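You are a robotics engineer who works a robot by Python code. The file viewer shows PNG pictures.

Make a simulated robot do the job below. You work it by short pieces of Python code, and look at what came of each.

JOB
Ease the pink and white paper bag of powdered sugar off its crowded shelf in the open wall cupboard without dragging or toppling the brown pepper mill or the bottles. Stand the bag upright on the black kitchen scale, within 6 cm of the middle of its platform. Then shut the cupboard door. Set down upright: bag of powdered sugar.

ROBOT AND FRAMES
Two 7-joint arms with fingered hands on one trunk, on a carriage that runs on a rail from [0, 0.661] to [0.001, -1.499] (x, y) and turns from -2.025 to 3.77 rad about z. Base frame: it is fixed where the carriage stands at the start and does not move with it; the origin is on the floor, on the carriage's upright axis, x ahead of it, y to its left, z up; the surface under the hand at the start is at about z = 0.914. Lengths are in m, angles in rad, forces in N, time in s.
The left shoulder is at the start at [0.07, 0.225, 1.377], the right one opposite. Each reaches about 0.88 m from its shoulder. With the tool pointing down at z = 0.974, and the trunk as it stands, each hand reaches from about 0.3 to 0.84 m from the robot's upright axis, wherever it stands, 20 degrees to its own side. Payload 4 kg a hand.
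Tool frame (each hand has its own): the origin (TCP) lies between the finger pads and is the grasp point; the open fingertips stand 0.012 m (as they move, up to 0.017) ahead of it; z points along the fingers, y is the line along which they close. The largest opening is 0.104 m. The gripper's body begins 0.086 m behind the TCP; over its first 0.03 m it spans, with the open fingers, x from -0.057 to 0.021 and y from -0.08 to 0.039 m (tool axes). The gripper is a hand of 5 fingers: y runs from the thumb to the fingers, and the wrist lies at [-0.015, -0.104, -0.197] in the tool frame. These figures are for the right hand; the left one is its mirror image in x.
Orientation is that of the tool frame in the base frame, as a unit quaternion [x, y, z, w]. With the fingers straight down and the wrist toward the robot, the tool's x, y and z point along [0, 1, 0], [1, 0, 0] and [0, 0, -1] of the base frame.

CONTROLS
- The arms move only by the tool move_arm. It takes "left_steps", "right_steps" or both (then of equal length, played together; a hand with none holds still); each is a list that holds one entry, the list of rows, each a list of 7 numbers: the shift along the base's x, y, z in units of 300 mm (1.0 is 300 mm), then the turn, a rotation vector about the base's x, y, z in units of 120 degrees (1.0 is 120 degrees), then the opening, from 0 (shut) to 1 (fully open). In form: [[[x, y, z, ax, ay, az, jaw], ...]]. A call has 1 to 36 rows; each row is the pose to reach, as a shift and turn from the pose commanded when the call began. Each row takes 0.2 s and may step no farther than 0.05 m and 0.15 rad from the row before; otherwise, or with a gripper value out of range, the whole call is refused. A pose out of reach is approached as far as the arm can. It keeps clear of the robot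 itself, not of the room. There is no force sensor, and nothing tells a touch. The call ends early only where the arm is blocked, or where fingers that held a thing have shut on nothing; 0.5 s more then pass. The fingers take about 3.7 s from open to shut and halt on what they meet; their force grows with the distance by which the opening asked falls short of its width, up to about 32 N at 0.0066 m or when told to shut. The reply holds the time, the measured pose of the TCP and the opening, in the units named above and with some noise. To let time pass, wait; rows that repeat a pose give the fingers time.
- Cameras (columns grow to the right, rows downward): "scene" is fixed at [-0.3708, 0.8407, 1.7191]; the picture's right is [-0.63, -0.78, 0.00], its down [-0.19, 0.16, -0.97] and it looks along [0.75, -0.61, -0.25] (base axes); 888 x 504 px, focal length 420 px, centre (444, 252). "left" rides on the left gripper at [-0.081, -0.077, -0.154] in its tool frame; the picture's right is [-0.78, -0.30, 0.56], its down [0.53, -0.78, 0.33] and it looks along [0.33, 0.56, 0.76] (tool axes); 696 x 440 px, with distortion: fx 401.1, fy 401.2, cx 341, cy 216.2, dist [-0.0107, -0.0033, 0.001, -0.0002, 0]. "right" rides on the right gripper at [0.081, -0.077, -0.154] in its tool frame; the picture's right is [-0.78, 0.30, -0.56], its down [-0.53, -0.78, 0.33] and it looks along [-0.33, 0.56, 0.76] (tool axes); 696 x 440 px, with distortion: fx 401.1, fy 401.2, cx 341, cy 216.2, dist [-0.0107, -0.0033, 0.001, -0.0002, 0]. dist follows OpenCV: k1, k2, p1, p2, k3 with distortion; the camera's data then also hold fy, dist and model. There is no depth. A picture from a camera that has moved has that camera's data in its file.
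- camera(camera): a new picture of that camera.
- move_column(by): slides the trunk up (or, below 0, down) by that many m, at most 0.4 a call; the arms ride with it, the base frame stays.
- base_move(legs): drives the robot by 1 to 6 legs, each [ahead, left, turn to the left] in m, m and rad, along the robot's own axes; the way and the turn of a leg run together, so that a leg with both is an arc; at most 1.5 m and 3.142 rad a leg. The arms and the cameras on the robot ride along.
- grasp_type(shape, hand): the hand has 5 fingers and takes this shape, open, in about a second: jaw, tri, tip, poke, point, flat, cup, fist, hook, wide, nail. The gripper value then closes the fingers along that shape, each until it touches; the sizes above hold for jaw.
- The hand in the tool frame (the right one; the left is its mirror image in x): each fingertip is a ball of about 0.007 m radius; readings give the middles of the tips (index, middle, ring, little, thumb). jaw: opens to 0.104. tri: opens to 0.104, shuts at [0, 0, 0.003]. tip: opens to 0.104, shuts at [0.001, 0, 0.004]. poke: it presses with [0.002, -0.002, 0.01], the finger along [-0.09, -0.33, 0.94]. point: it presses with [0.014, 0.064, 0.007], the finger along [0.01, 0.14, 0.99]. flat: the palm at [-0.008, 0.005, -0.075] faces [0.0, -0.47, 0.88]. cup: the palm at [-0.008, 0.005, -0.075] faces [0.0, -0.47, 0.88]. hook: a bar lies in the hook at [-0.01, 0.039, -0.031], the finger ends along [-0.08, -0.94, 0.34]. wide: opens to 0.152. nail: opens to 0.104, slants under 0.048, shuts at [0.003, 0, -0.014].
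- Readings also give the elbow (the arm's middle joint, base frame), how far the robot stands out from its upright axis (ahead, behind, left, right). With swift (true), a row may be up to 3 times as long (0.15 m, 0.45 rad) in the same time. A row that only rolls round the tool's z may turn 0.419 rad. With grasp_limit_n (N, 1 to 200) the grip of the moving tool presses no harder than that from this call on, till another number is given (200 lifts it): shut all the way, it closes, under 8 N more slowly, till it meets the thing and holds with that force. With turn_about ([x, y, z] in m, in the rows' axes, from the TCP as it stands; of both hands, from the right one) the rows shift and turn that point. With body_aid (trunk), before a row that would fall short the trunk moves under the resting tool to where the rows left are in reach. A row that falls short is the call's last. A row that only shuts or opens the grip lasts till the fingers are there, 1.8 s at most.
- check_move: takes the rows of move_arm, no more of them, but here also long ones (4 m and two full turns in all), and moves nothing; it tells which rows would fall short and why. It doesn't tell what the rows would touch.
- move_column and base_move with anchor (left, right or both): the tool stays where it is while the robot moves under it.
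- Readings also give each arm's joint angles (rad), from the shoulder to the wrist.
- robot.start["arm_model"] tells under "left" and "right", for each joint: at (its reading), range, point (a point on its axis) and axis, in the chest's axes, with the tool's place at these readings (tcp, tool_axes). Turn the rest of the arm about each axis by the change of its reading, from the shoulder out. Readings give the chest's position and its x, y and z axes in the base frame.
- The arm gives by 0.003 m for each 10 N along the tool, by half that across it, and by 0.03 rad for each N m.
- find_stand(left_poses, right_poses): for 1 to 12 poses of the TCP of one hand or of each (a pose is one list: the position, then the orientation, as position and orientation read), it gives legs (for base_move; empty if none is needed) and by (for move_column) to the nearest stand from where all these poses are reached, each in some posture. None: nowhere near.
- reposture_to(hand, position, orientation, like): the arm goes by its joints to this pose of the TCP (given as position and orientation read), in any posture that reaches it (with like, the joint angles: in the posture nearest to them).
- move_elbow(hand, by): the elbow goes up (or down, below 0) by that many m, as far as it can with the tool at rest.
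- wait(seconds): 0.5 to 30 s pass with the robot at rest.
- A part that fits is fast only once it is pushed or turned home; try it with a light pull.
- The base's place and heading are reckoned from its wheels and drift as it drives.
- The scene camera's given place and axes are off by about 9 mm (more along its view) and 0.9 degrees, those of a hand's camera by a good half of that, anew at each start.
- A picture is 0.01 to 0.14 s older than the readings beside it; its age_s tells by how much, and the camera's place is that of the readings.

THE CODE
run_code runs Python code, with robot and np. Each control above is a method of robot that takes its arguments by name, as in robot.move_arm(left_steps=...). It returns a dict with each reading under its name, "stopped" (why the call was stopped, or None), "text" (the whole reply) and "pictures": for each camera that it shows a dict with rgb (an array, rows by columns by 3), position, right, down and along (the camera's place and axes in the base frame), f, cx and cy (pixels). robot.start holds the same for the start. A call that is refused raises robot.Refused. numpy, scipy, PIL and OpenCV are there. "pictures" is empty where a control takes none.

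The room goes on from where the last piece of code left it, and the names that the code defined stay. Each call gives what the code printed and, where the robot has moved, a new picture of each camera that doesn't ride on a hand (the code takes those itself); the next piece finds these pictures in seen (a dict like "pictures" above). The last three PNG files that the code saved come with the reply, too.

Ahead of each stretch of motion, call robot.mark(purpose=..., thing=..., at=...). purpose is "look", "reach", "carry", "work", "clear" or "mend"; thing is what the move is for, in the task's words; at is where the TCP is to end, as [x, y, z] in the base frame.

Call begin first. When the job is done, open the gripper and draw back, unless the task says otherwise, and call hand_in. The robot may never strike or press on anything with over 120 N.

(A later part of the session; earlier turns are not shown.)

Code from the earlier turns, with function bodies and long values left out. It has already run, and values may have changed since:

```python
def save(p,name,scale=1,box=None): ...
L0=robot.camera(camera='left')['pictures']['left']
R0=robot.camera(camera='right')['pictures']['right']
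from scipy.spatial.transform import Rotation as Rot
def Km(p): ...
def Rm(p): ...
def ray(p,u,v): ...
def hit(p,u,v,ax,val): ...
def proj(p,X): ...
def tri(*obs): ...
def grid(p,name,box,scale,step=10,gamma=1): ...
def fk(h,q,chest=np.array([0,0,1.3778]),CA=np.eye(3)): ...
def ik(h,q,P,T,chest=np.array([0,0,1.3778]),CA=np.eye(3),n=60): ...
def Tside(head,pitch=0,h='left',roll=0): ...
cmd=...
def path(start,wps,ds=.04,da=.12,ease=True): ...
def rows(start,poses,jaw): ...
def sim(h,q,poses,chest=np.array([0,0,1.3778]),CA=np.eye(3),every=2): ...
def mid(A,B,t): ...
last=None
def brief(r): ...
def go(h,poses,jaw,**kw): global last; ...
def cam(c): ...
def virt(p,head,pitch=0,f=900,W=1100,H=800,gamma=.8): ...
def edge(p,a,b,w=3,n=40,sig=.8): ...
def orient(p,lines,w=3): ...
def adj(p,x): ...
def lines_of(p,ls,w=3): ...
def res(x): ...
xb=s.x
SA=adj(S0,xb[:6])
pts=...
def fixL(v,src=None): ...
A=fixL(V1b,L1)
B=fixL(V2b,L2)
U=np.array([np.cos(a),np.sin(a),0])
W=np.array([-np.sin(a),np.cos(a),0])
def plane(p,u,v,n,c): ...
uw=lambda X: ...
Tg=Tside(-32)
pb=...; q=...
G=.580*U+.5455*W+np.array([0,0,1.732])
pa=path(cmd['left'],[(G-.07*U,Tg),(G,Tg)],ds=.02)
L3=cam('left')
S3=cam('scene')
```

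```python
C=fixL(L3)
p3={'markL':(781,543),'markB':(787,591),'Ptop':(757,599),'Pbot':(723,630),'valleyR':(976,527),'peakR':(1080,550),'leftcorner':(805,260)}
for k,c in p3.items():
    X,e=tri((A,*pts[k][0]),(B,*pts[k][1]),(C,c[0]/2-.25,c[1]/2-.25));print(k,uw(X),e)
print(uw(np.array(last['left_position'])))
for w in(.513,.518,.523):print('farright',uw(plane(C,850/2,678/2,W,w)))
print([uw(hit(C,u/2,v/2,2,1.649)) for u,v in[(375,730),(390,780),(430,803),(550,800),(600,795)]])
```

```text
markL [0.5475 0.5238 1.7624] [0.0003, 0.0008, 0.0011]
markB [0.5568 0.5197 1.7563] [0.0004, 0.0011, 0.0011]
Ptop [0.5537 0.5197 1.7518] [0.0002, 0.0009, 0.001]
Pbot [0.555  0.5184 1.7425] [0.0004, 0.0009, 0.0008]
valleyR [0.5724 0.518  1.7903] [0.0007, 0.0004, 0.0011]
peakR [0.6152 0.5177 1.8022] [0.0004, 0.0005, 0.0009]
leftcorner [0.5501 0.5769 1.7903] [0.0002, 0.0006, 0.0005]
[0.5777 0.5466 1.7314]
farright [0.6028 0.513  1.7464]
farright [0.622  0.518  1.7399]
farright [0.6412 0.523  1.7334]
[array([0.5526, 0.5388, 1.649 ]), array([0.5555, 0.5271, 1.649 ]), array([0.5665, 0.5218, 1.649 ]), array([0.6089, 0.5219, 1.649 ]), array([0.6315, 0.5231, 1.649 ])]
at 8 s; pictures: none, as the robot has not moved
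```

```python
G=G+.007*U+.001*W
robot.mark(purpose='reach',thing='bag of powdered sugar',at=list(G))
r=go('left',[(G,Tg),(G,Tg)],[.95,0],grasp_limit_n=26)
print(r['left_fingertips'])
L4=cam('left');save(L4,'l.png',2)
S4=cam('scene');grid(S4,'b.png',(335,80,445,200),8)
```

```text
stopped: None
  clock 10.9
  left_position [0.7864, 0.1541, 1.7308]
  left_orientation [0.197, 0.68, -0.193, 0.68]
  left_width 0.051
  left_joint angles [1.749, 0.124, -0.466, 0.981, 0.124, -1.126, 1.95]
  left_elbow [0.4047, 0.2577, 1.456]
  right_position [0.6219, -0.0578, 1.1315]
  right_joint angles [1.721, 0.433, -1.918, 1.66, -2.128, 1.107, -1.698]
  right_elbow [0.3797, -0.3478, 1.417]
  chest position [0.0, 0.0002, 1.3797]
  robot x, y, heading [-0.0007, -0.0004, 0.0]
[[-0.0057, 0.035, 0.0044], [0.0109, 0.0359, 0.004], [0.0277, 0.036, -0.0006], [0.0412, 0.0438, -0.0128], [0.0002, -0.0337, 0.0032]]
at 11 s; pictures: scene, l.png, b.png
```

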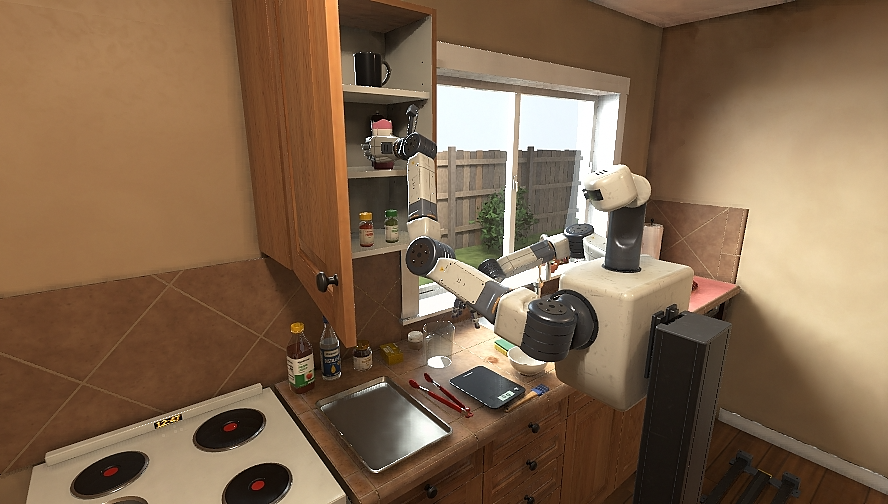

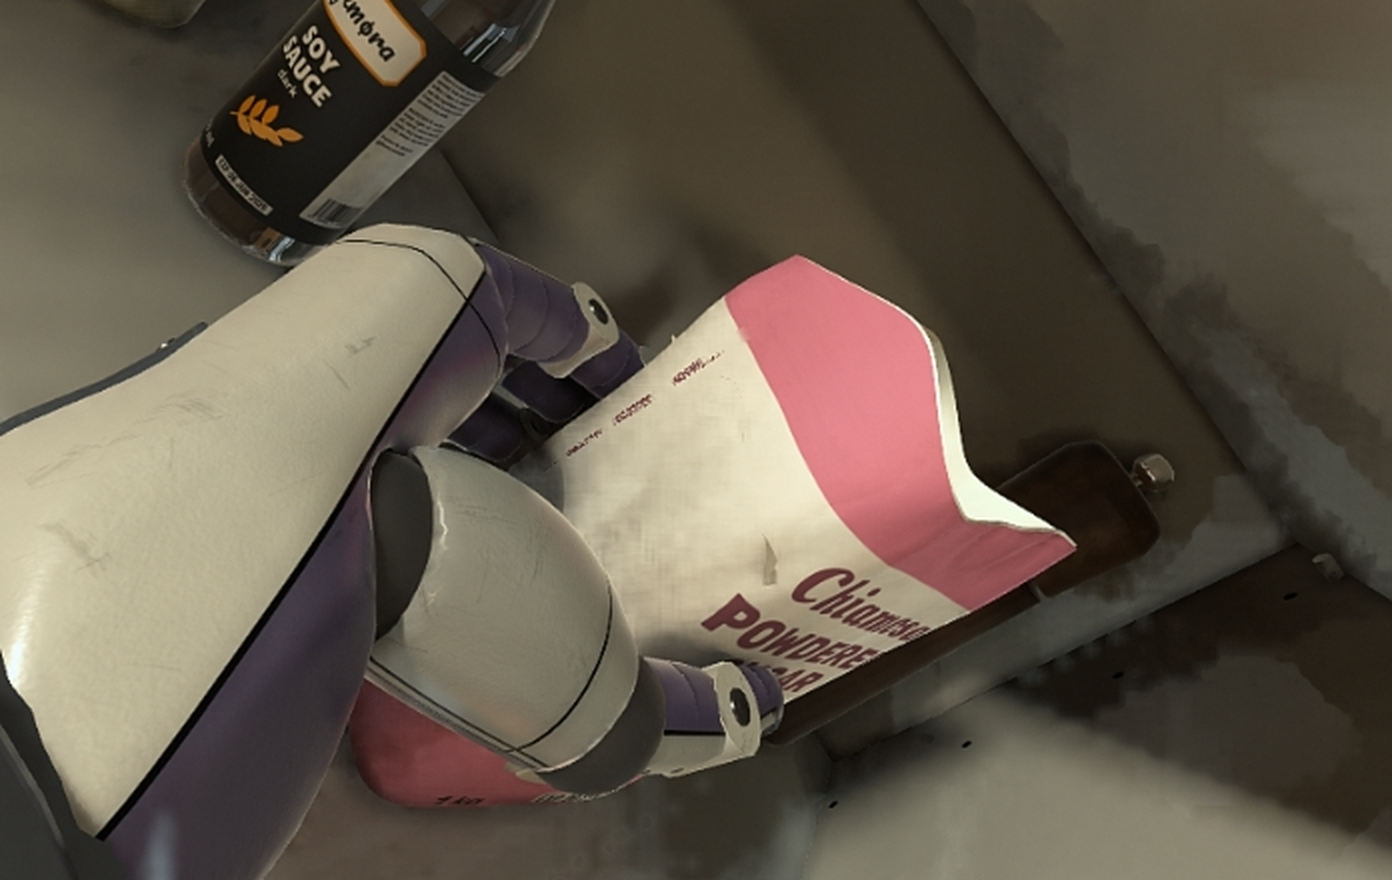

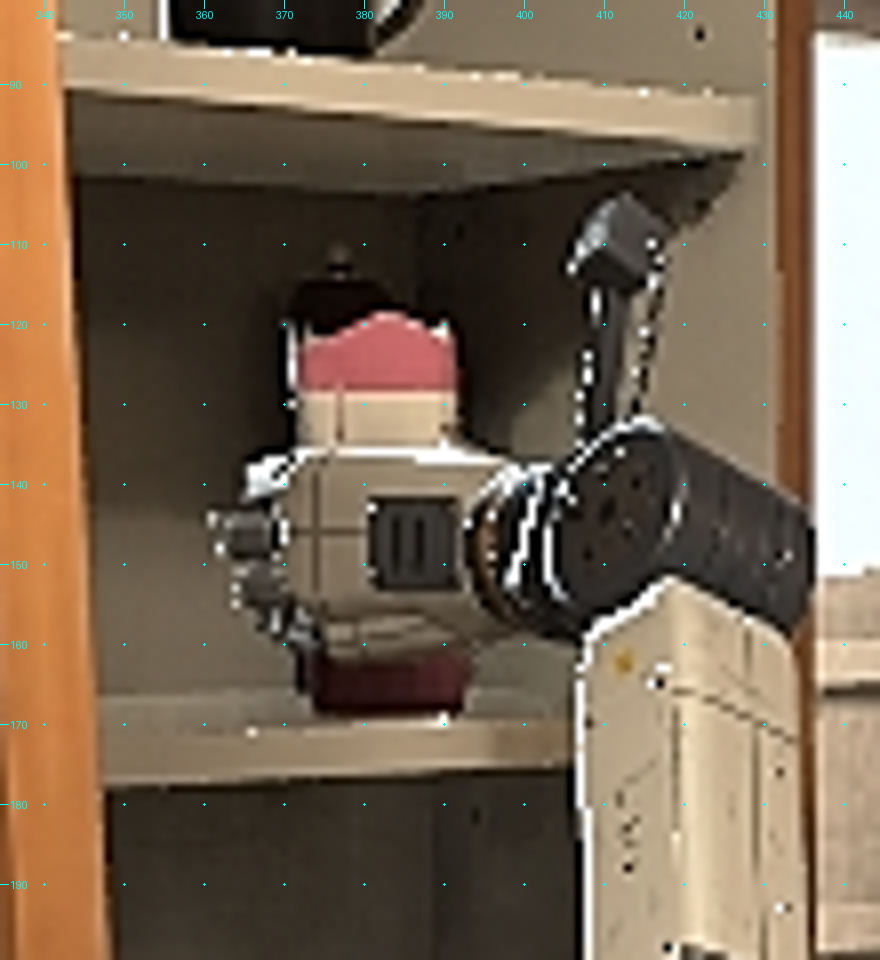

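```python
Gm=np.array(last['left_position']);Tgm=Rot.from_quat(last['left_orientation']).as_matrix()
P=G+[0,0,.022]-.008*U
robot.mark(purpose='carry',thing='bag of powdered sugar',at=list(P))
r=go('left',[(G+[0,0,.005],Tg),(G+[0,0,.014]-.002*U,Tg),(P,Tg)],0)
print(r['left_fingertips'])
L5=cam('left');save(L5,'l.png',2)
S5=cam('scene');grid(S5,'b.png',(335,80,445,200),8)
```

```text
stopped: None
  clock 12.1
  left_position [0.781, 0.1569, 1.7517]
  left_orientation [0.196, 0.682, -0.196, 0.676]
  left_width 0.049
  left_joint angles [1.808, 0.112, -0.452, 0.922, 0.138, -1.134, 1.923]
  left_elbow [0.397, 0.2543, 1.4764]
  right_position [0.6237, -0.0584, 1.1298]
  right_joint angles [1.723, 0.433, -1.918, 1.66, -2.128, 1.108, -1.698]
  right_elbow [0.3824, -0.3497, 1.4198]
  chest position [0.0013, 0.001, 1.3787]
  robot x, y, heading [-0.0007, -0.0004, 0.0]
[[-0.0054, 0.0338, 0.0044], [0.0122, 0.0349, 0.0046], [0.0274, 0.0352, 0.0007], [0.0429, 0.0411, -0.0119], [0.002, -0.0355, 0.0024]]
at 12 s; pictures: scene, l.png, b.png
```

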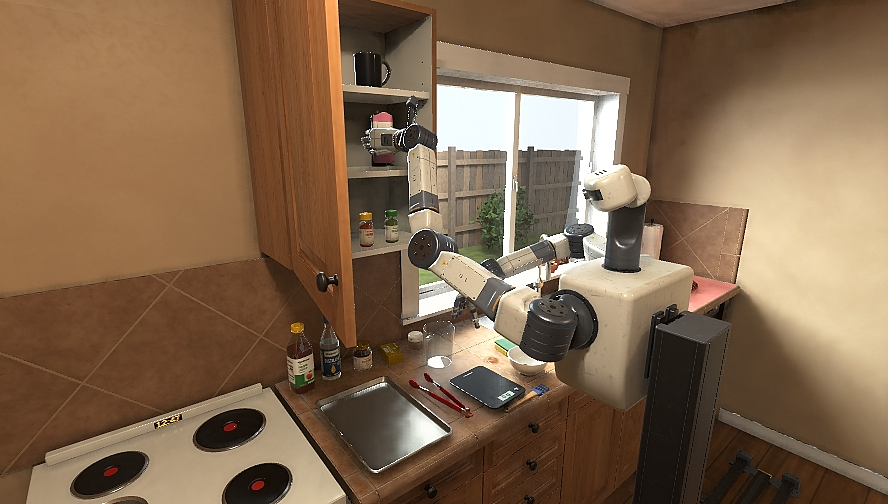

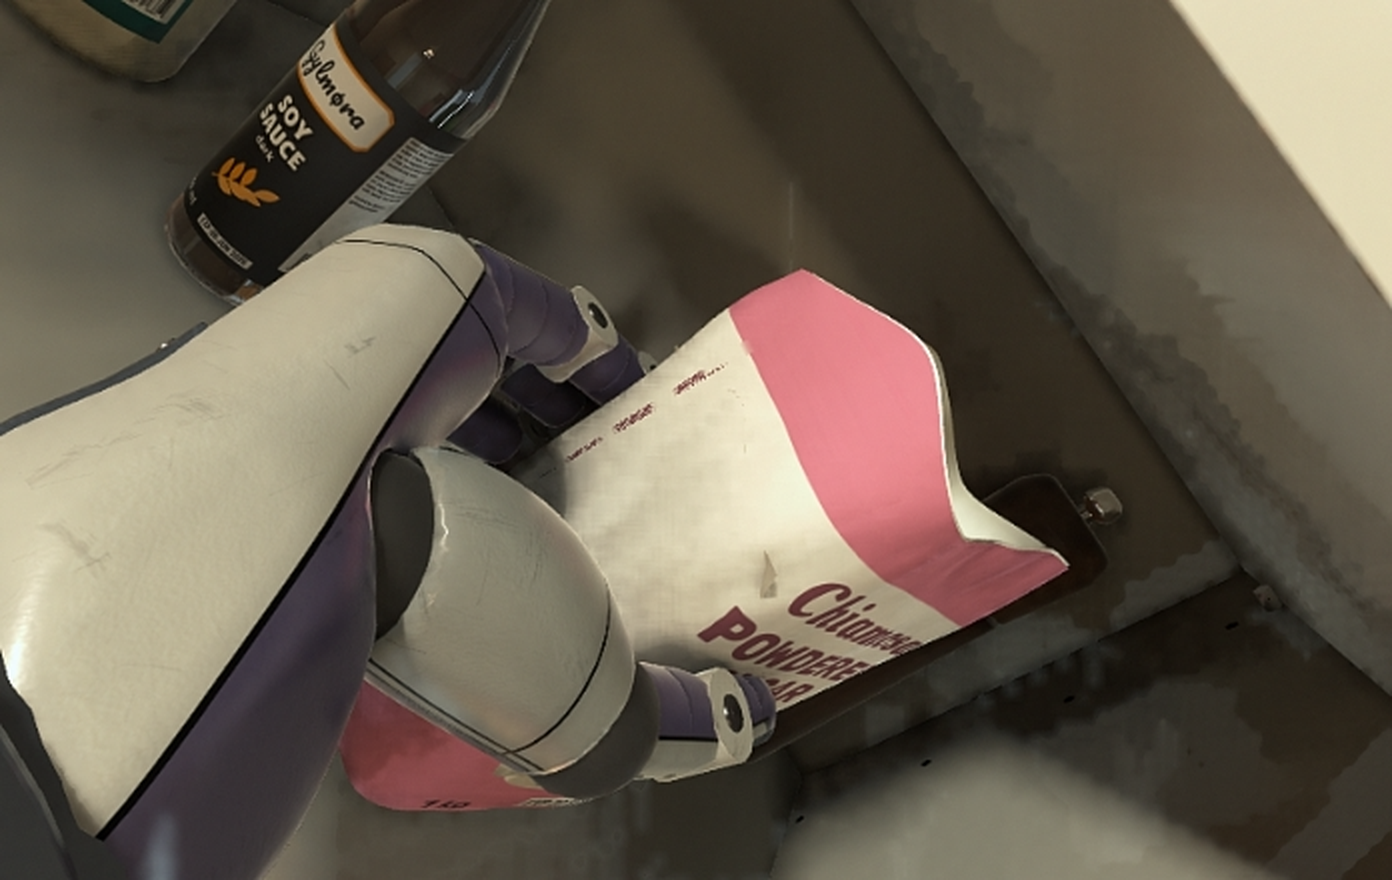

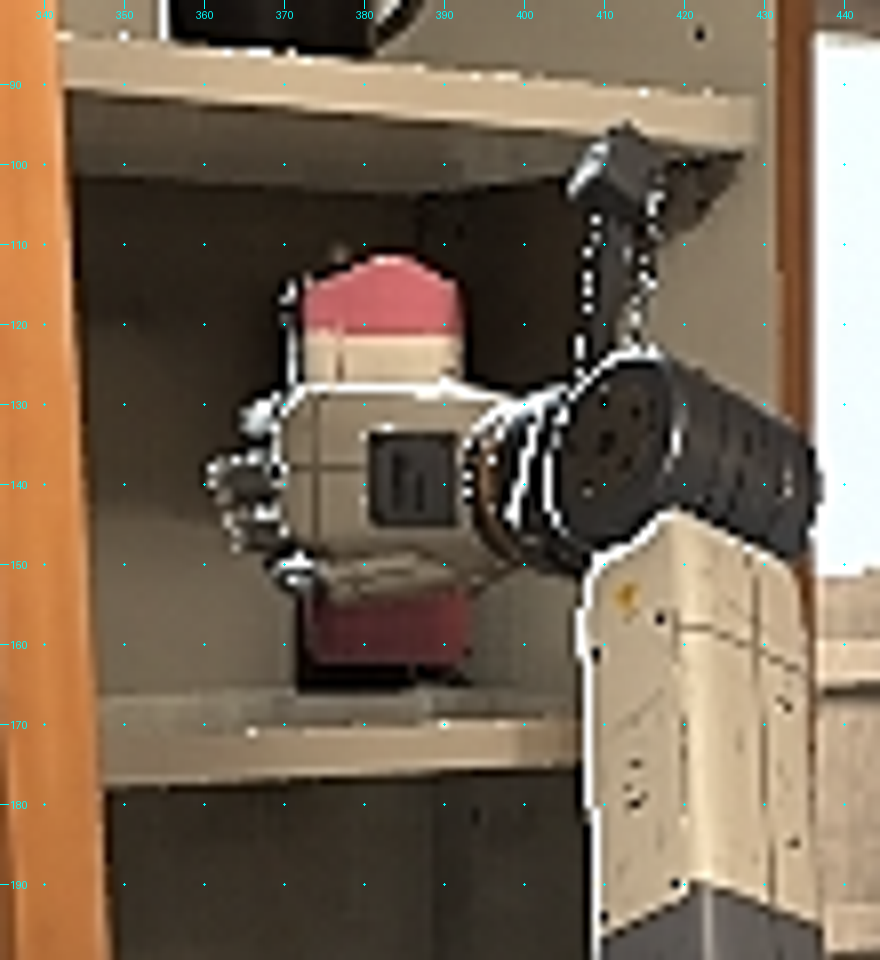

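```python
RA=adj(R0,xb[12:])
print('logo',tri((SA,467.5,374),(RA,287/1.5,533/1.5)))
cs=np.array([hit(SA,*uv,2,.936) for uv in [(447,380),(480,363.5),(528,388.5),(494,410)]]);print(cs,cs.mean(0))
print('display',hit(SA,505.5,395.5,2,.936),'button',hit(SA,515.5,389,2,.936),'bowl',hit(SA,528,372,2,.914),'jug',hit(SA,439,361.5,2,.914))
SC=np.array([.525,-.057]);Tp=Tside(-38)
pl=path(cmd['left'],[(np.array([.70,.19,1.756]),Tg),(np.array([.62,.19,1.745]),Tg)],ds=.025,ease=False)
pl=[(cmd['left'][0]-.009*U,Tg)]+pl
pl+=path(pl[-1],[(np.array([.585,.16,1.66]),Tg),(np.array([.555,.04,1.40]),Tside(-35)),(np.array([*SC,1.20]),Tp)],ds=.038,ease=False)
pl+=[(np.array([*SC,1.19]),Tp)]
q=sim('left',last['left_joint angles'],pl)
Tr=Rot.from_rotvec([0,0,np.radians(80)]).as_matrix()@cmd['right'][1]
pr=path(cmd['right'],[(np.array([.55,-.38,1.25]),Tr)],ds=.035,da=.11);print(len(pr))
pr=pr+[pr[-1]]*(len(pl)-len(pr))
q=sim('right',last['right_joint angles'],pr,every=3)
print(len(pl),robot.check_move(left_steps=[rows(cmd['left'],pl,0)],right_steps=[rows(cmd['right'],pr,1)])['text'])
print(np.linalg.norm(np.diff([cmd['left'][0]]+[p for p,_ in pl],axis=0),axis=1))
```

```text
logo (array([ 0.6027, -0.0521,  0.9328]), [0.0007, 0.0007])
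[[ 0.6133  0.0325  0.936 ]
 [ 0.6242 -0.1344  0.936 ]
 [ 0.4045 -0.1458  0.936 ]
 [ 0.3925  0.0265  0.936 ]] [ 0.5086 -0.0553  0.936 ]
display [ 0.4234 -0.0575  0.936 ] button [ 0.4285 -0.111   0.936 ] bowl [ 0.4975 -0.2573  0.914 ] jug [ 0.762  -0.0489  0.914 ]
0 [0.773 0.161 1.754] q [ 1.79  0.13 -0.45  0.97  0.14 -1.16  1.92] e 0.000 elb [0.4  0.26 1.47] wr [0.55 0.18 1.74]
2 [0.739 0.181 1.756] q [ 1.75  0.19 -0.42  1.15  0.17 -1.28  1.91] e 0.000 elb [0.4  0.28 1.46] wr [0.52 0.2  1.74]
4 [0.692 0.19  1.756] q [ 1.71  0.25 -0.4   1.35  0.2  -1.43  1.91] e 0.000 elb [0.4  0.3  1.44] wr [0.47 0.21 1.74]
6 [0.644 0.19  1.75 ] q [ 1.68  0.28 -0.38  1.54  0.22 -1.58  1.93] e 0.000 elb [0.39 0.31 1.43] wr [0.42 0.21 1.73]
8 [0.605 0.18  1.714] q [ 1.59  0.3  -0.38  1.77  0.21 -1.71  1.98] e 0.000 elb [0.4  0.32 1.4 ] wr [0.38 0.2  1.7 ]
10 [0.583 0.156 1.65 ] q [ 1.44  0.31 -0.41  2.    0.16 -1.78  2.06] e 0.000 elb [0.4  0.32 1.35] wr [0.36 0.17 1.64]
12 [0.573 0.128 1.585] q [ 1.28  0.31 -0.49  2.15  0.07 -1.79  2.14] e 0.000 elb [0.39 0.32 1.3 ] wr [0.35 0.15 1.57]
14 [0.567 0.098 1.52 ] q [ 1.13  0.3  -0.6   2.25 -0.06 -1.76  2.22] e 0.000 elb [0.37 0.32 1.25] wr [0.34 0.12 1.51]
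16 [0.561 0.067 1.456] q [ 0.99  0.3  -0.74  2.3  -0.23 -1.7   2.31] e 0.000 elb [0.35 0.31 1.21] wr [0.34 0.09 1.44]
18 [0.554 0.036 1.392] q [ 0.85  0.3  -0.89  2.3  -0.4  -1.63  2.42] e 0.000 elb [0.33 0.31 1.17] wr [0.33 0.06 1.38]
20 [0.545 0.005 1.328] q [ 0.73  0.29 -1.03  2.25 -0.58 -1.56  2.53] e 0.000 elb [0.3  0.31 1.14] wr [0.32 0.04 1.31]
22 [ 0.535 -0.026  1.264] q [ 0.63  0.27 -1.15  2.15 -0.74 -1.48  2.66] e 0.000 elb [0.27 0.3  1.11] wr [0.31 0.01 1.25]
24 [ 0.525 -0.057  1.2  ] q [ 0.55  0.23 -1.25  2.01 -0.89 -1.42  2.81] e 0.000 elb [0.25 0.29 1.1 ] wr [ 0.31 -0.02  1.19]
25 [ 0.525 -0.057  1.19 ] q [ 0.54  0.24 -1.26  1.99 -0.9  -1.41  2.83] e 0.000 elb [0.25 0.29 1.09] wr [ 0.31 -0.02  1.18]
14
0 [ 0.62  -0.071  1.137] q [ 1.74  0.49 -1.92  1.69 -2.11  1.07 -1.77] e 0.000 elb [ 0.38 -0.37  1.42] wr [ 0.52 -0.09  1.33]
3 [ 0.603 -0.145  1.164] q [ 1.81  0.76 -1.94  1.8  -1.92  0.84 -2.3 ] e 0.000 elb [ 0.32 -0.45  1.43] wr [ 0.51 -0.2   1.36]
6 [ 0.586 -0.22   1.191] q [ 1.74  1.   -1.77  1.76 -1.52  0.86 -2.97] e 0.032 elb [ 0.27 -0.5   1.41] wr [ 0.52 -0.3   1.39]
9 [ 0.57  -0.294  1.218] q [ 1.05  0.93 -0.67  1.56 -1.56  1.47 -2.97] e 0.214 elb [ 0.26 -0.49  1.29] wr [ 0.54 -0.39  1.42]
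12 [ 0.553 -0.368  1.245] q [ 1.11  0.81 -0.43  1.24 -1.57  1.87 -2.97] e 0.358 elb [ 0.29 -0.47  1.29] wr [ 0.57 -0.47  1.45]
15 [ 0.55 -0.38  1.25] q [ 1.14  0.81 -0.44  1.17 -1.57  1.92 -2.97] e 0.382 elb [ 0.3  -0.46  1.29] wr [ 0.58 -0.48  1.45]
18 [ 0.55 -0.38  1.25] q [ 1.14  0.81 -0.44  1.17 -1.57  1.92 -2.97] e 0.382 elb [ 0.3  -0.46  1.29] wr [ 0.58 -0.48  1.45]
21 [ 0.55 -0.38  1.25] q [ 1.14  0.81 -0.44  1.17 -1.57  1.92 -2.97] e 0.382 elb [ 0.3  -0.46  1.29] wr [ 0.58 -0.48  1.45]
24 [ 0.55 -0.38  1.25] q [ 1.14  0.81 -0.44  1.17 -1.57  1.92 -2.97] e 0.382 elb [ 0.3  -0.46  1.29] wr [ 0.58 -0.48  1.45]
25 [ 0.55 -0.38  1.25] q [ 1.14  0.81 -0.44  1.17 -1.57  1.92 -2.97] e 0.382 elb [ 0.3  -0.46  1.29] wr [ 0.58 -0.48  1.45]
26 right hand would fall short: row 7, 8, 9, 10, 11, 12, 13, 14, 15, 16, 17, 18, 19, 20, 21, 22, 23, 24, 25, 26 (row 7: joint 7 at its end (1 is at the shoulder); short by 0.006 m and 0.017 rad; another posture of the arm reaches the last pose; with body_aid the robot looks for a place from which the rows are in reach)
left fingertips at the last pose, as now bent (base frame): [[0.548, -0.033, 1.195], [0.549, -0.032, 1.178], [0.545, -0.029, 1.162], [0.54, -0.017, 1.148], [0.505, -0.086, 1.188]]
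right fingertips at the last pose, as now bent (base frame): [[0.554, -0.321, 1.246], [0.571, -0.323, 1.245], [0.588, -0.326, 1.249], [0.602, -0.331, 1.268], [0.539, -0.438, 1.247]]
[0.009  0.0152 0.0242 0.0242 0.0241 0.0242 0.0242 0.0242 0.0358 0.0358
 0.0358 0.0358 0.0358 0.0358 0.0358 0.0358 0.0358 0.0358 0.0358 0.0358
 0.0358 0.0358 0.0358 0.0358 0.0358 0.01  ]
at 12 s; pictures: scene
```

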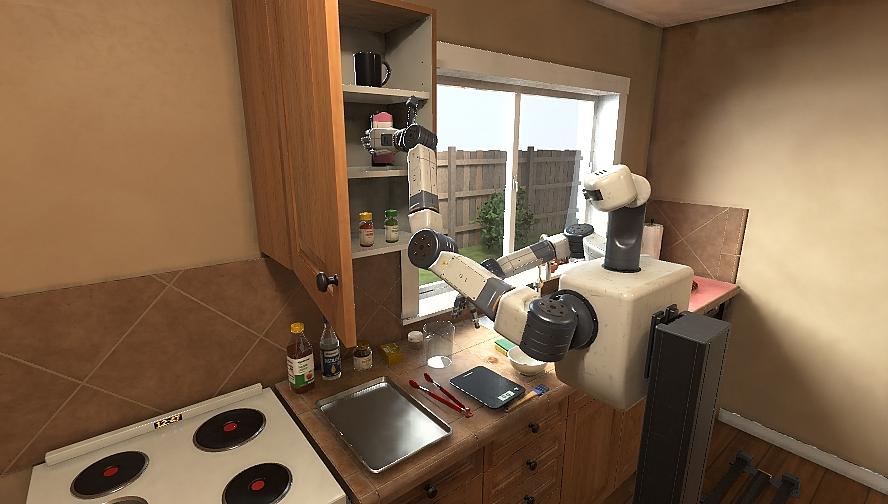

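```python
SC=np.array([.516,-.05]);Tp=Tside(-45)
pl=path(cmd['left'],[(np.array([.70,.19,1.756]),Tg),(np.array([.625,.19,1.748]),Tg)],ds=.025,ease=False)
pl=[(cmd['left'][0]-.008*U,Tg)]+pl
pl+=[(np.array([.603,.182,1.732]),Tg)]
pl+=path(pl[-1],[(np.array([.58,.155,1.66]),Tside(-33)),(np.array([.55,.025,1.40]),Tside(-41)),(np.array([SC[0]+.004,SC[1]+.008,1.255]),Tp)],ds=.036,ease=False)
pl+=[(np.array([SC[0]+.001,SC[1]+.002,1.237]),Tp),(np.array([*SC,1.23]),Tp)]
q=sim('left',last['left_joint angles'],pl,every=5)
pr=path(cmd['right'],[(np.array([.60,-.40,1.25]),cmd['right'][1])],ds=.035,da=.11);print(len(pr))
pr=pr+[pr[-1]]*(len(pl)-len(pr))
q=sim('right',last['right_joint angles'],pr,every=6)
t=robot.check_move(left_steps=[rows(cmd['left'],pl,0)],right_steps=[rows(cmd['right'],pr,1)])['text'];print(len(pl),t)
if t.startswith('every row'):
    robot.mark(purpose='carry',thing='bag of powdered sugar',at=list(pl[-1][0]))
    r=last=robot.move_arm(left_steps=[rows(cmd['left'],pl,0)],right_steps=[rows(cmd['right'],pr,1)]);brief(r)
    if not r['stopped']: cmd['left']=pl[-1];cmd['right']=pr[-1]
    print(r['left_fingertips'])
    L6=cam('left');save(L6,'l.png',2)
```

```text
0 [0.774 0.161 1.754] q [ 1.8   0.13 -0.45  0.96  0.14 -1.15  1.92] e 0.000 elb [0.4  0.26 1.47] wr [0.55 0.18 1.74]
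5 [0.671 0.19  1.754] q [ 1.7   0.26 -0.39  1.43  0.21 -1.49  1.92] e 0.000 elb [0.4  0.31 1.44] wr [0.45 0.21 1.74]
10 [0.582 0.158 1.668] q [ 1.49  0.31 -0.4   1.96  0.19 -1.78  2.04] e 0.000 elb [0.4  0.32 1.37] wr [0.36 0.18 1.65]
15 [0.562 0.081 1.509] q [ 1.09  0.3  -0.6   2.27 -0.04 -1.71  2.22] e 0.000 elb [0.37 0.31 1.24] wr [0.34 0.12 1.49]
20 [0.541 0.002 1.35 ] q [ 0.73  0.3  -0.94  2.3  -0.44 -1.47  2.45] e 0.000 elb [0.3  0.31 1.14] wr [0.33 0.06 1.34]
25 [ 0.516 -0.05   1.23 ] q [ 0.52  0.29 -1.15  2.14 -0.78 -1.29  2.69] e 0.000 elb [0.24 0.31 1.09] wr [0.3  0.02 1.22]
12
0 [ 0.621 -0.074  1.137] q [ 1.74  0.48 -1.92  1.69 -2.12  1.1  -1.72] e 0.000 elb [ 0.38 -0.36  1.42] wr [ 0.52 -0.09  1.33]
6 [ 0.609 -0.26   1.202] q [ 1.9   0.96 -1.94  1.81 -1.94  1.02 -2.14] e 0.000 elb [ 0.27 -0.49  1.44] wr [ 0.51 -0.28  1.4 ]
12 [ 0.6  -0.4   1.25] q [ 2.    1.2  -1.92  1.68 -1.72  1.04 -2.62] e 0.000 elb [ 0.2  -0.54  1.43] wr [ 0.5  -0.42  1.45]
18 [ 0.6  -0.4   1.25] q [ 2.    1.2  -1.92  1.68 -1.72  1.04 -2.62] e 0.000 elb [ 0.2  -0.54  1.43] wr [ 0.5  -0.42  1.45]
24 [ 0.6  -0.4   1.25] q [ 2.    1.2  -1.92  1.68 -1.72  1.04 -2.62] e 0.000 elb [ 0.2  -0.54  1.43] wr [ 0.5  -0.42  1.45]
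25 [ 0.6  -0.4   1.25] q [ 2.    1.2  -1.92  1.68 -1.72  1.04 -2.62] e 0.000 elb [ 0.2  -0.54  1.43] wr [ 0.5  -0.42  1.45]
26 every row is in reach
left fingertips at the last pose, as now bent (base frame): [[0.542, -0.029, 1.235], [0.543, -0.028, 1.218], [0.54, -0.025, 1.202], [0.535, -0.012, 1.188], [0.492, -0.077, 1.228]]
right fingertips at the last pose, as now bent (base frame): [[0.658, -0.393, 1.246], [0.659, -0.41, 1.245], [0.659, -0.427, 1.249], [0.657, -0.442, 1.268], [0.541, -0.399, 1.247]]
stopped: None
  clock 18.3
  left_position [0.5165, -0.0481, 1.2296]
  left_orientation [0.271, 0.656, -0.269, 0.651]
  left_width 0.0483
  left_joint angles [0.538, 0.304, -1.173, 2.145, -0.77, -1.314, 2.697]
  left_elbow [0.2442, 0.3098, 1.097]
  right_position [0.6001, -0.4, 1.2485]
  right_joint angles [1.983, 1.21, -1.888, 1.682, -1.73, 1.051, -2.613]
  right_elbow [0.2005, -0.5351, 1.4256]
  chest position [0.0012, -0.0, 1.3769]
  robot x, y, heading [-0.0007, -0.0004, 0.0]
[[-0.0054, 0.0338, 0.0044], [0.0121, 0.0335, 0.0041], [0.0282, 0.035, -0.0001], [0.0423, 0.0344, -0.0116], [0.0003, -0.0351, 0.0031]]
at 18 s; pictures: scene, l.png
```

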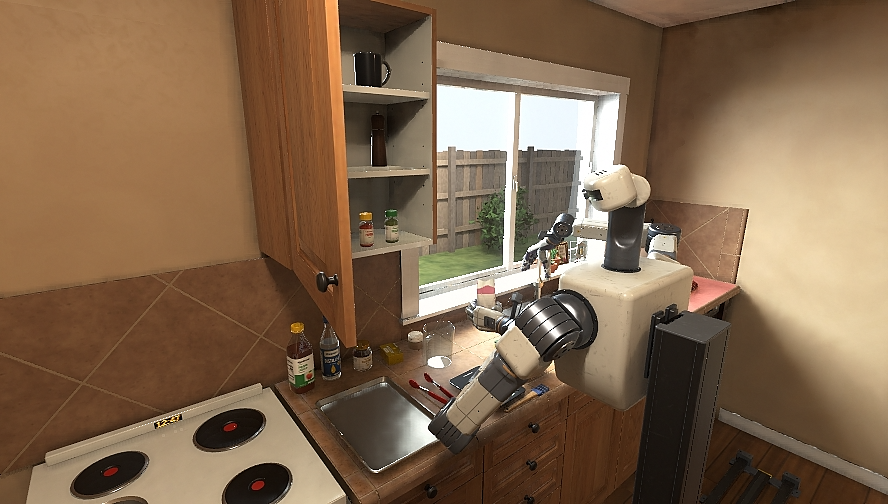

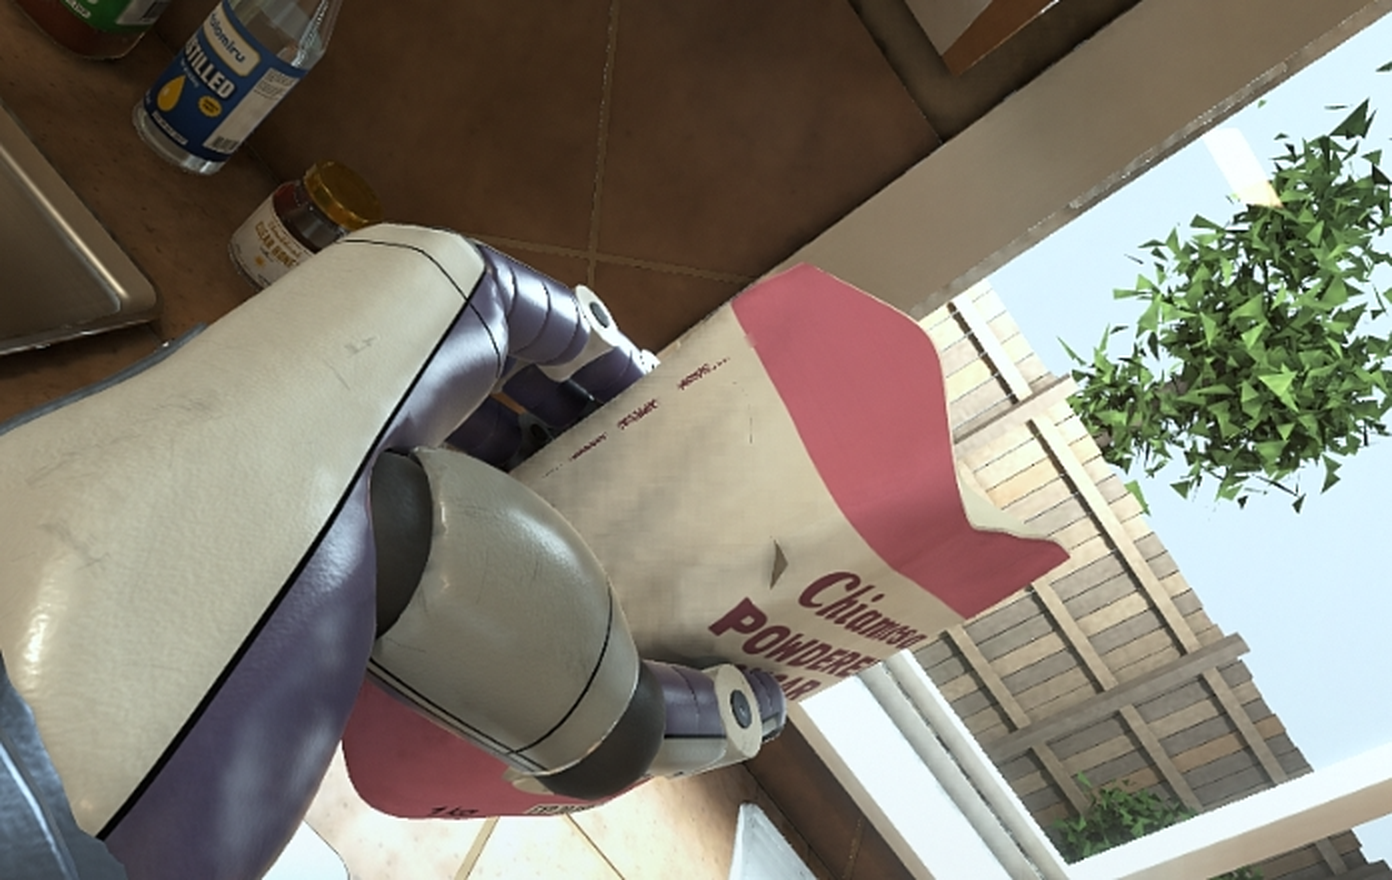

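```python
S6=seen['scene']
L0f=fixL(L0)
for uv in [(525,478),(1040,185),(560,530),(1040,285),(620,450)]: print(uv,hit(L0f,uv[0]/1.5,uv[1]/1.5,2,.914),hit(L0f,uv[0]/1.5,uv[1]/1.5,2,.875))
print(hit(SA,480,429,2,.914),hit(SA,563,384,2,.914))
grid(S6,'a.png',(400,260,600,480),5)
R6=cam('right');save(R6,'r.png',1.5)
```

```text
(525, 478) [0.3712 0.4557 0.914 ] [0.3871 0.4759 0.875 ]
(1040, 185) [0.3717 0.2487 0.914 ] [0.3876 0.2324 0.875 ]
(560, 530) [0.3451 0.4481 0.914 ] [0.3563 0.467  0.875 ]
(1040, 285) [0.344 0.269 0.914] [0.3551 0.2563 0.875 ]
(620, 450) [0.362  0.4118 0.914 ] [0.3763 0.4243 0.875 ]
[0.3755 0.1009 0.914 ] [ 0.3687 -0.291   0.914 ]
at 18 s; pictures: a.png, r.png
```

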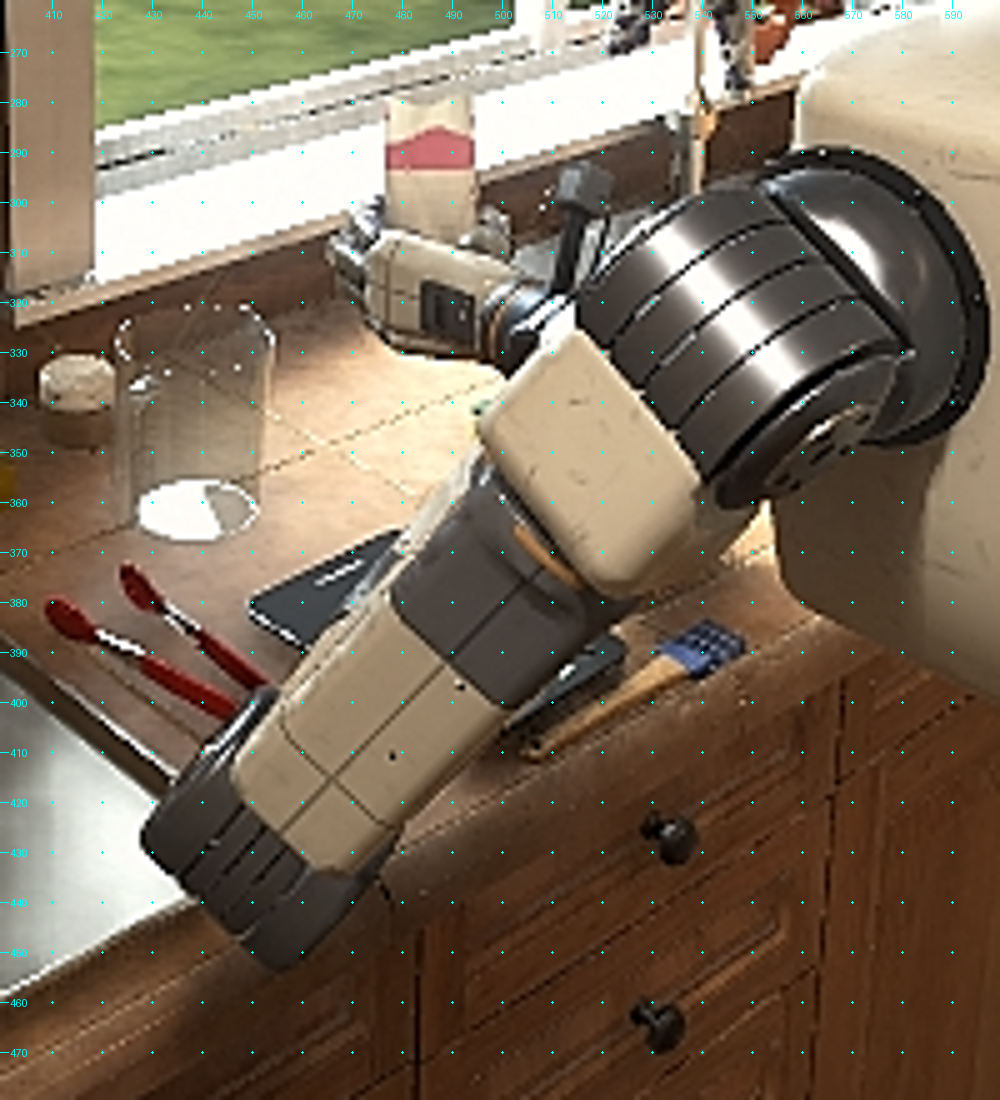

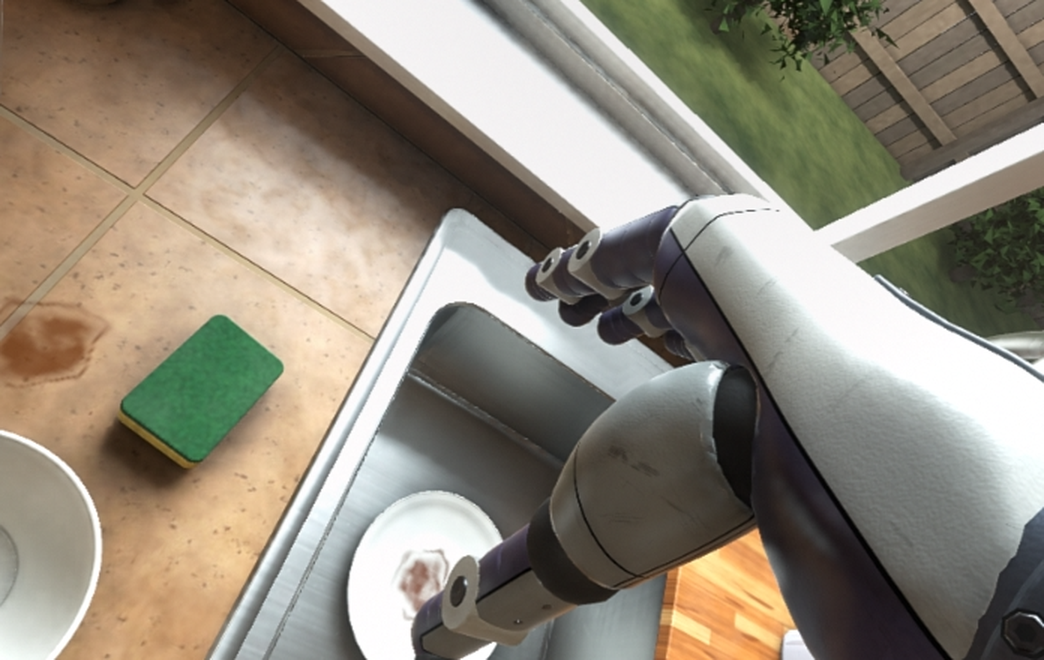

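```python
robot.mark(purpose='carry',thing='bag of powdered sugar',at=[SC[0],SC[1],1.018])
r=last=robot.move_column(by=-.165);brief(r)
for h in cmd: cmd[h]=(cmd[h][0]+[0,0,-.165],cmd[h][1])
L7=cam('left');save(L7,'l.png',2)
S7=cam('scene');grid(S7,'a.png',(420,300,570,430),7)
```

```text
stopped: None
  clock 20.9
  left_position [0.5148, -0.0498, 1.0662]
  left_orientation [0.271, 0.653, -0.271, 0.654]
  left_width 0.0484
  left_joint angles [0.539, 0.304, -1.176, 2.145, -0.773, -1.314, 2.702]
  left_elbow [0.2452, 0.3086, 0.9324]
  right_position [0.5999, -0.3998, 1.0855]
  right_joint angles [2.004, 1.208, -1.913, 1.681, -1.724, 1.045, -2.613]
  right_elbow [0.196, -0.5348, 1.2621]
  chest position [0.0007, 0.0005, 1.2124]
  robot x, y, heading [-0.0007, -0.0004, 0.0]
at 21 s; pictures: scene, l.png, a.png
```

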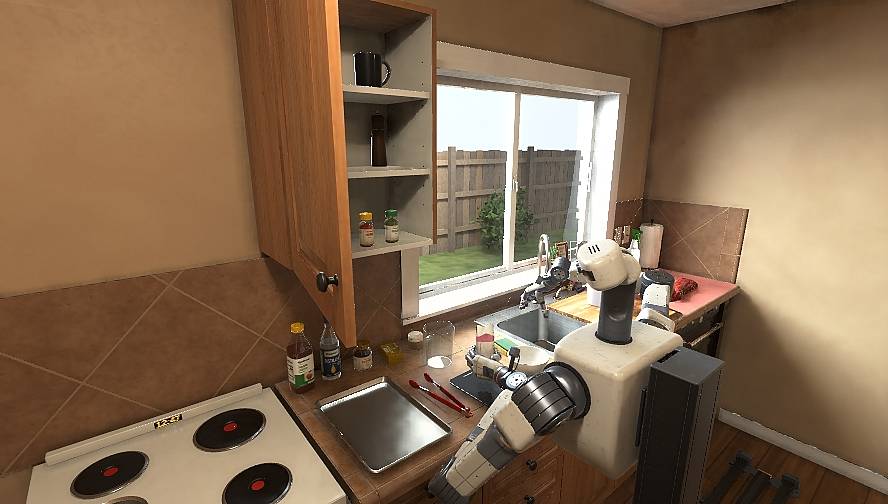

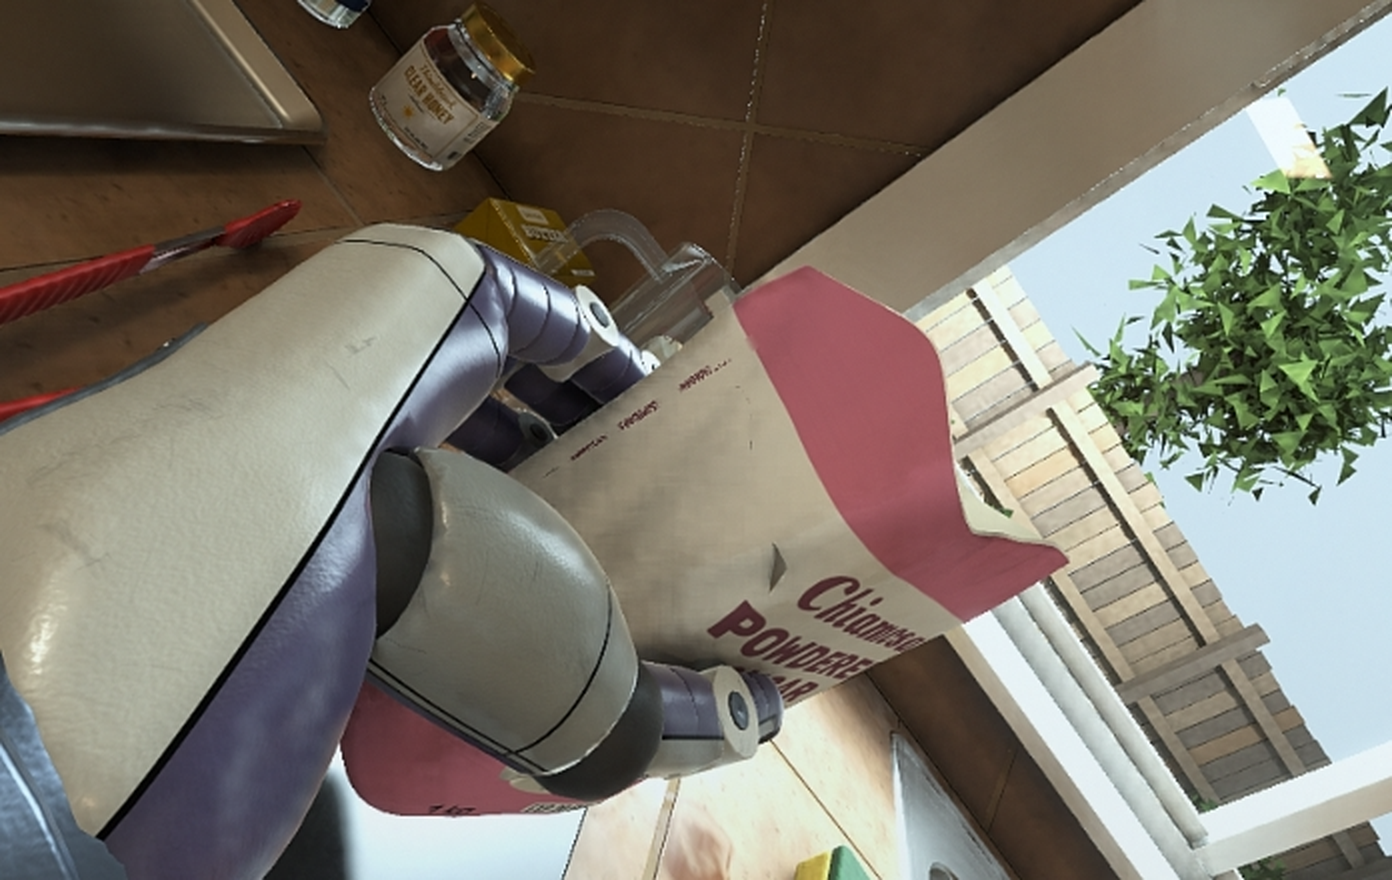

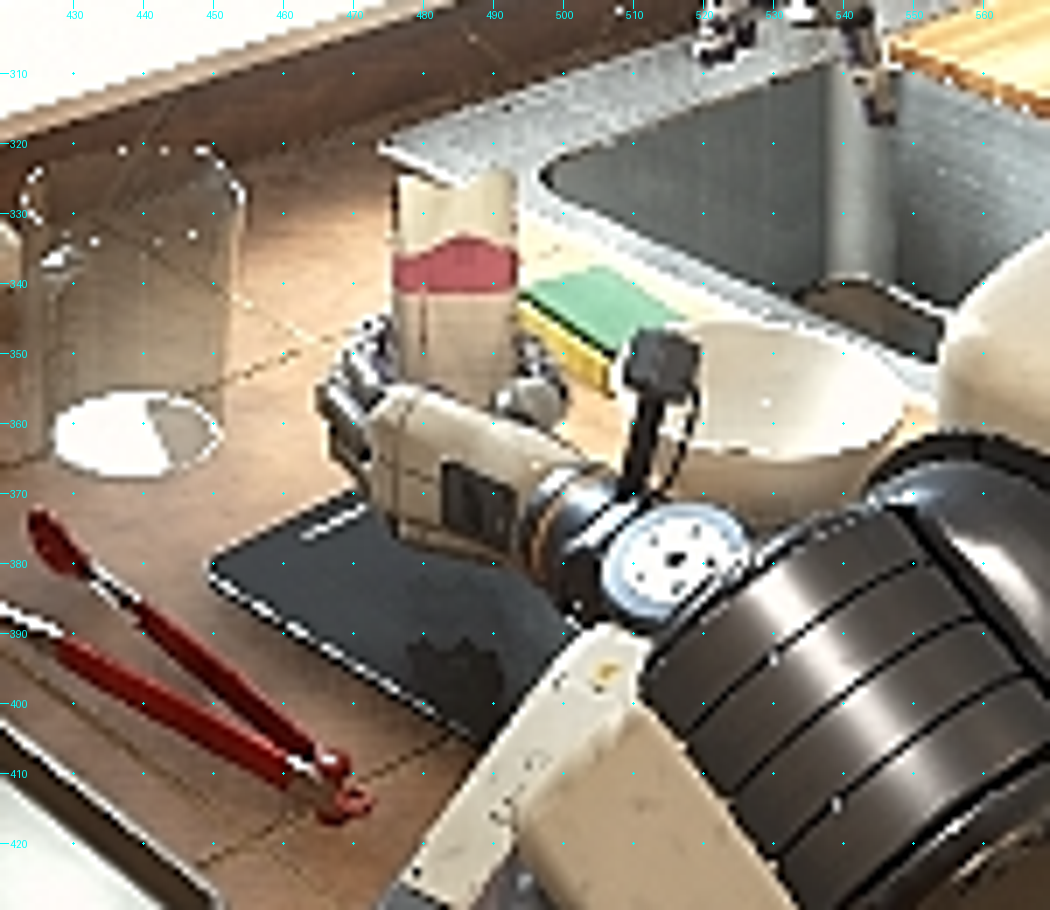

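```python
zs=[1.055,1.04,1.028,1.021,1.017,1.014]
pp=[(np.array([*SC,z]),Tp) for z in zs]
t=robot.check_move(left_steps=[rows(cmd['left'],pp,0)])['text'];print(t)
if t.startswith('every row'):
    r=go('left',pp,0);print(r['left_fingertips'])
    L8=cam('left');save(L8,'l.png',2)
    S8=cam('scene');grid(S8,'a.png',(420,300,570,430),7)
```

```text
every row is in reach
left fingertips at the last pose, as now bent (base frame): [[0.542, -0.029, 1.018], [0.542, -0.029, 1.002], [0.54, -0.026, 0.985], [0.531, -0.018, 0.97], [0.493, -0.077, 1.012]]
stopped: None
  clock 22.4
  left_position [0.5153, -0.0509, 1.0144]
  left_orientation [0.271, 0.653, -0.27, 0.654]
  left_width 0.0484
  left_joint angles [0.37, 0.288, -1.112, 2.047, -0.92, -1.147, 2.758]
  left_elbow [0.1991, 0.3041, 0.9073]
  right_position [0.6007, -0.4007, 1.0841]
  right_joint angles [2.002, 1.208, -1.913, 1.682, -1.724, 1.044, -2.613]
  right_elbow [0.1993, -0.5385, 1.2613]
  chest position [0.0011, 0.0005, 1.2127]
  robot x, y, heading [-0.0007, -0.0004, 0.0]
[[-0.0054, 0.0338, 0.0044], [0.0103, 0.0344, 0.0046], [0.0282, 0.035, -0.0001], [0.0431, 0.0329, -0.0117], [-0.0012, -0.0356, 0.0028]]
at 22 s; pictures: scene, l.png, a.png
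```

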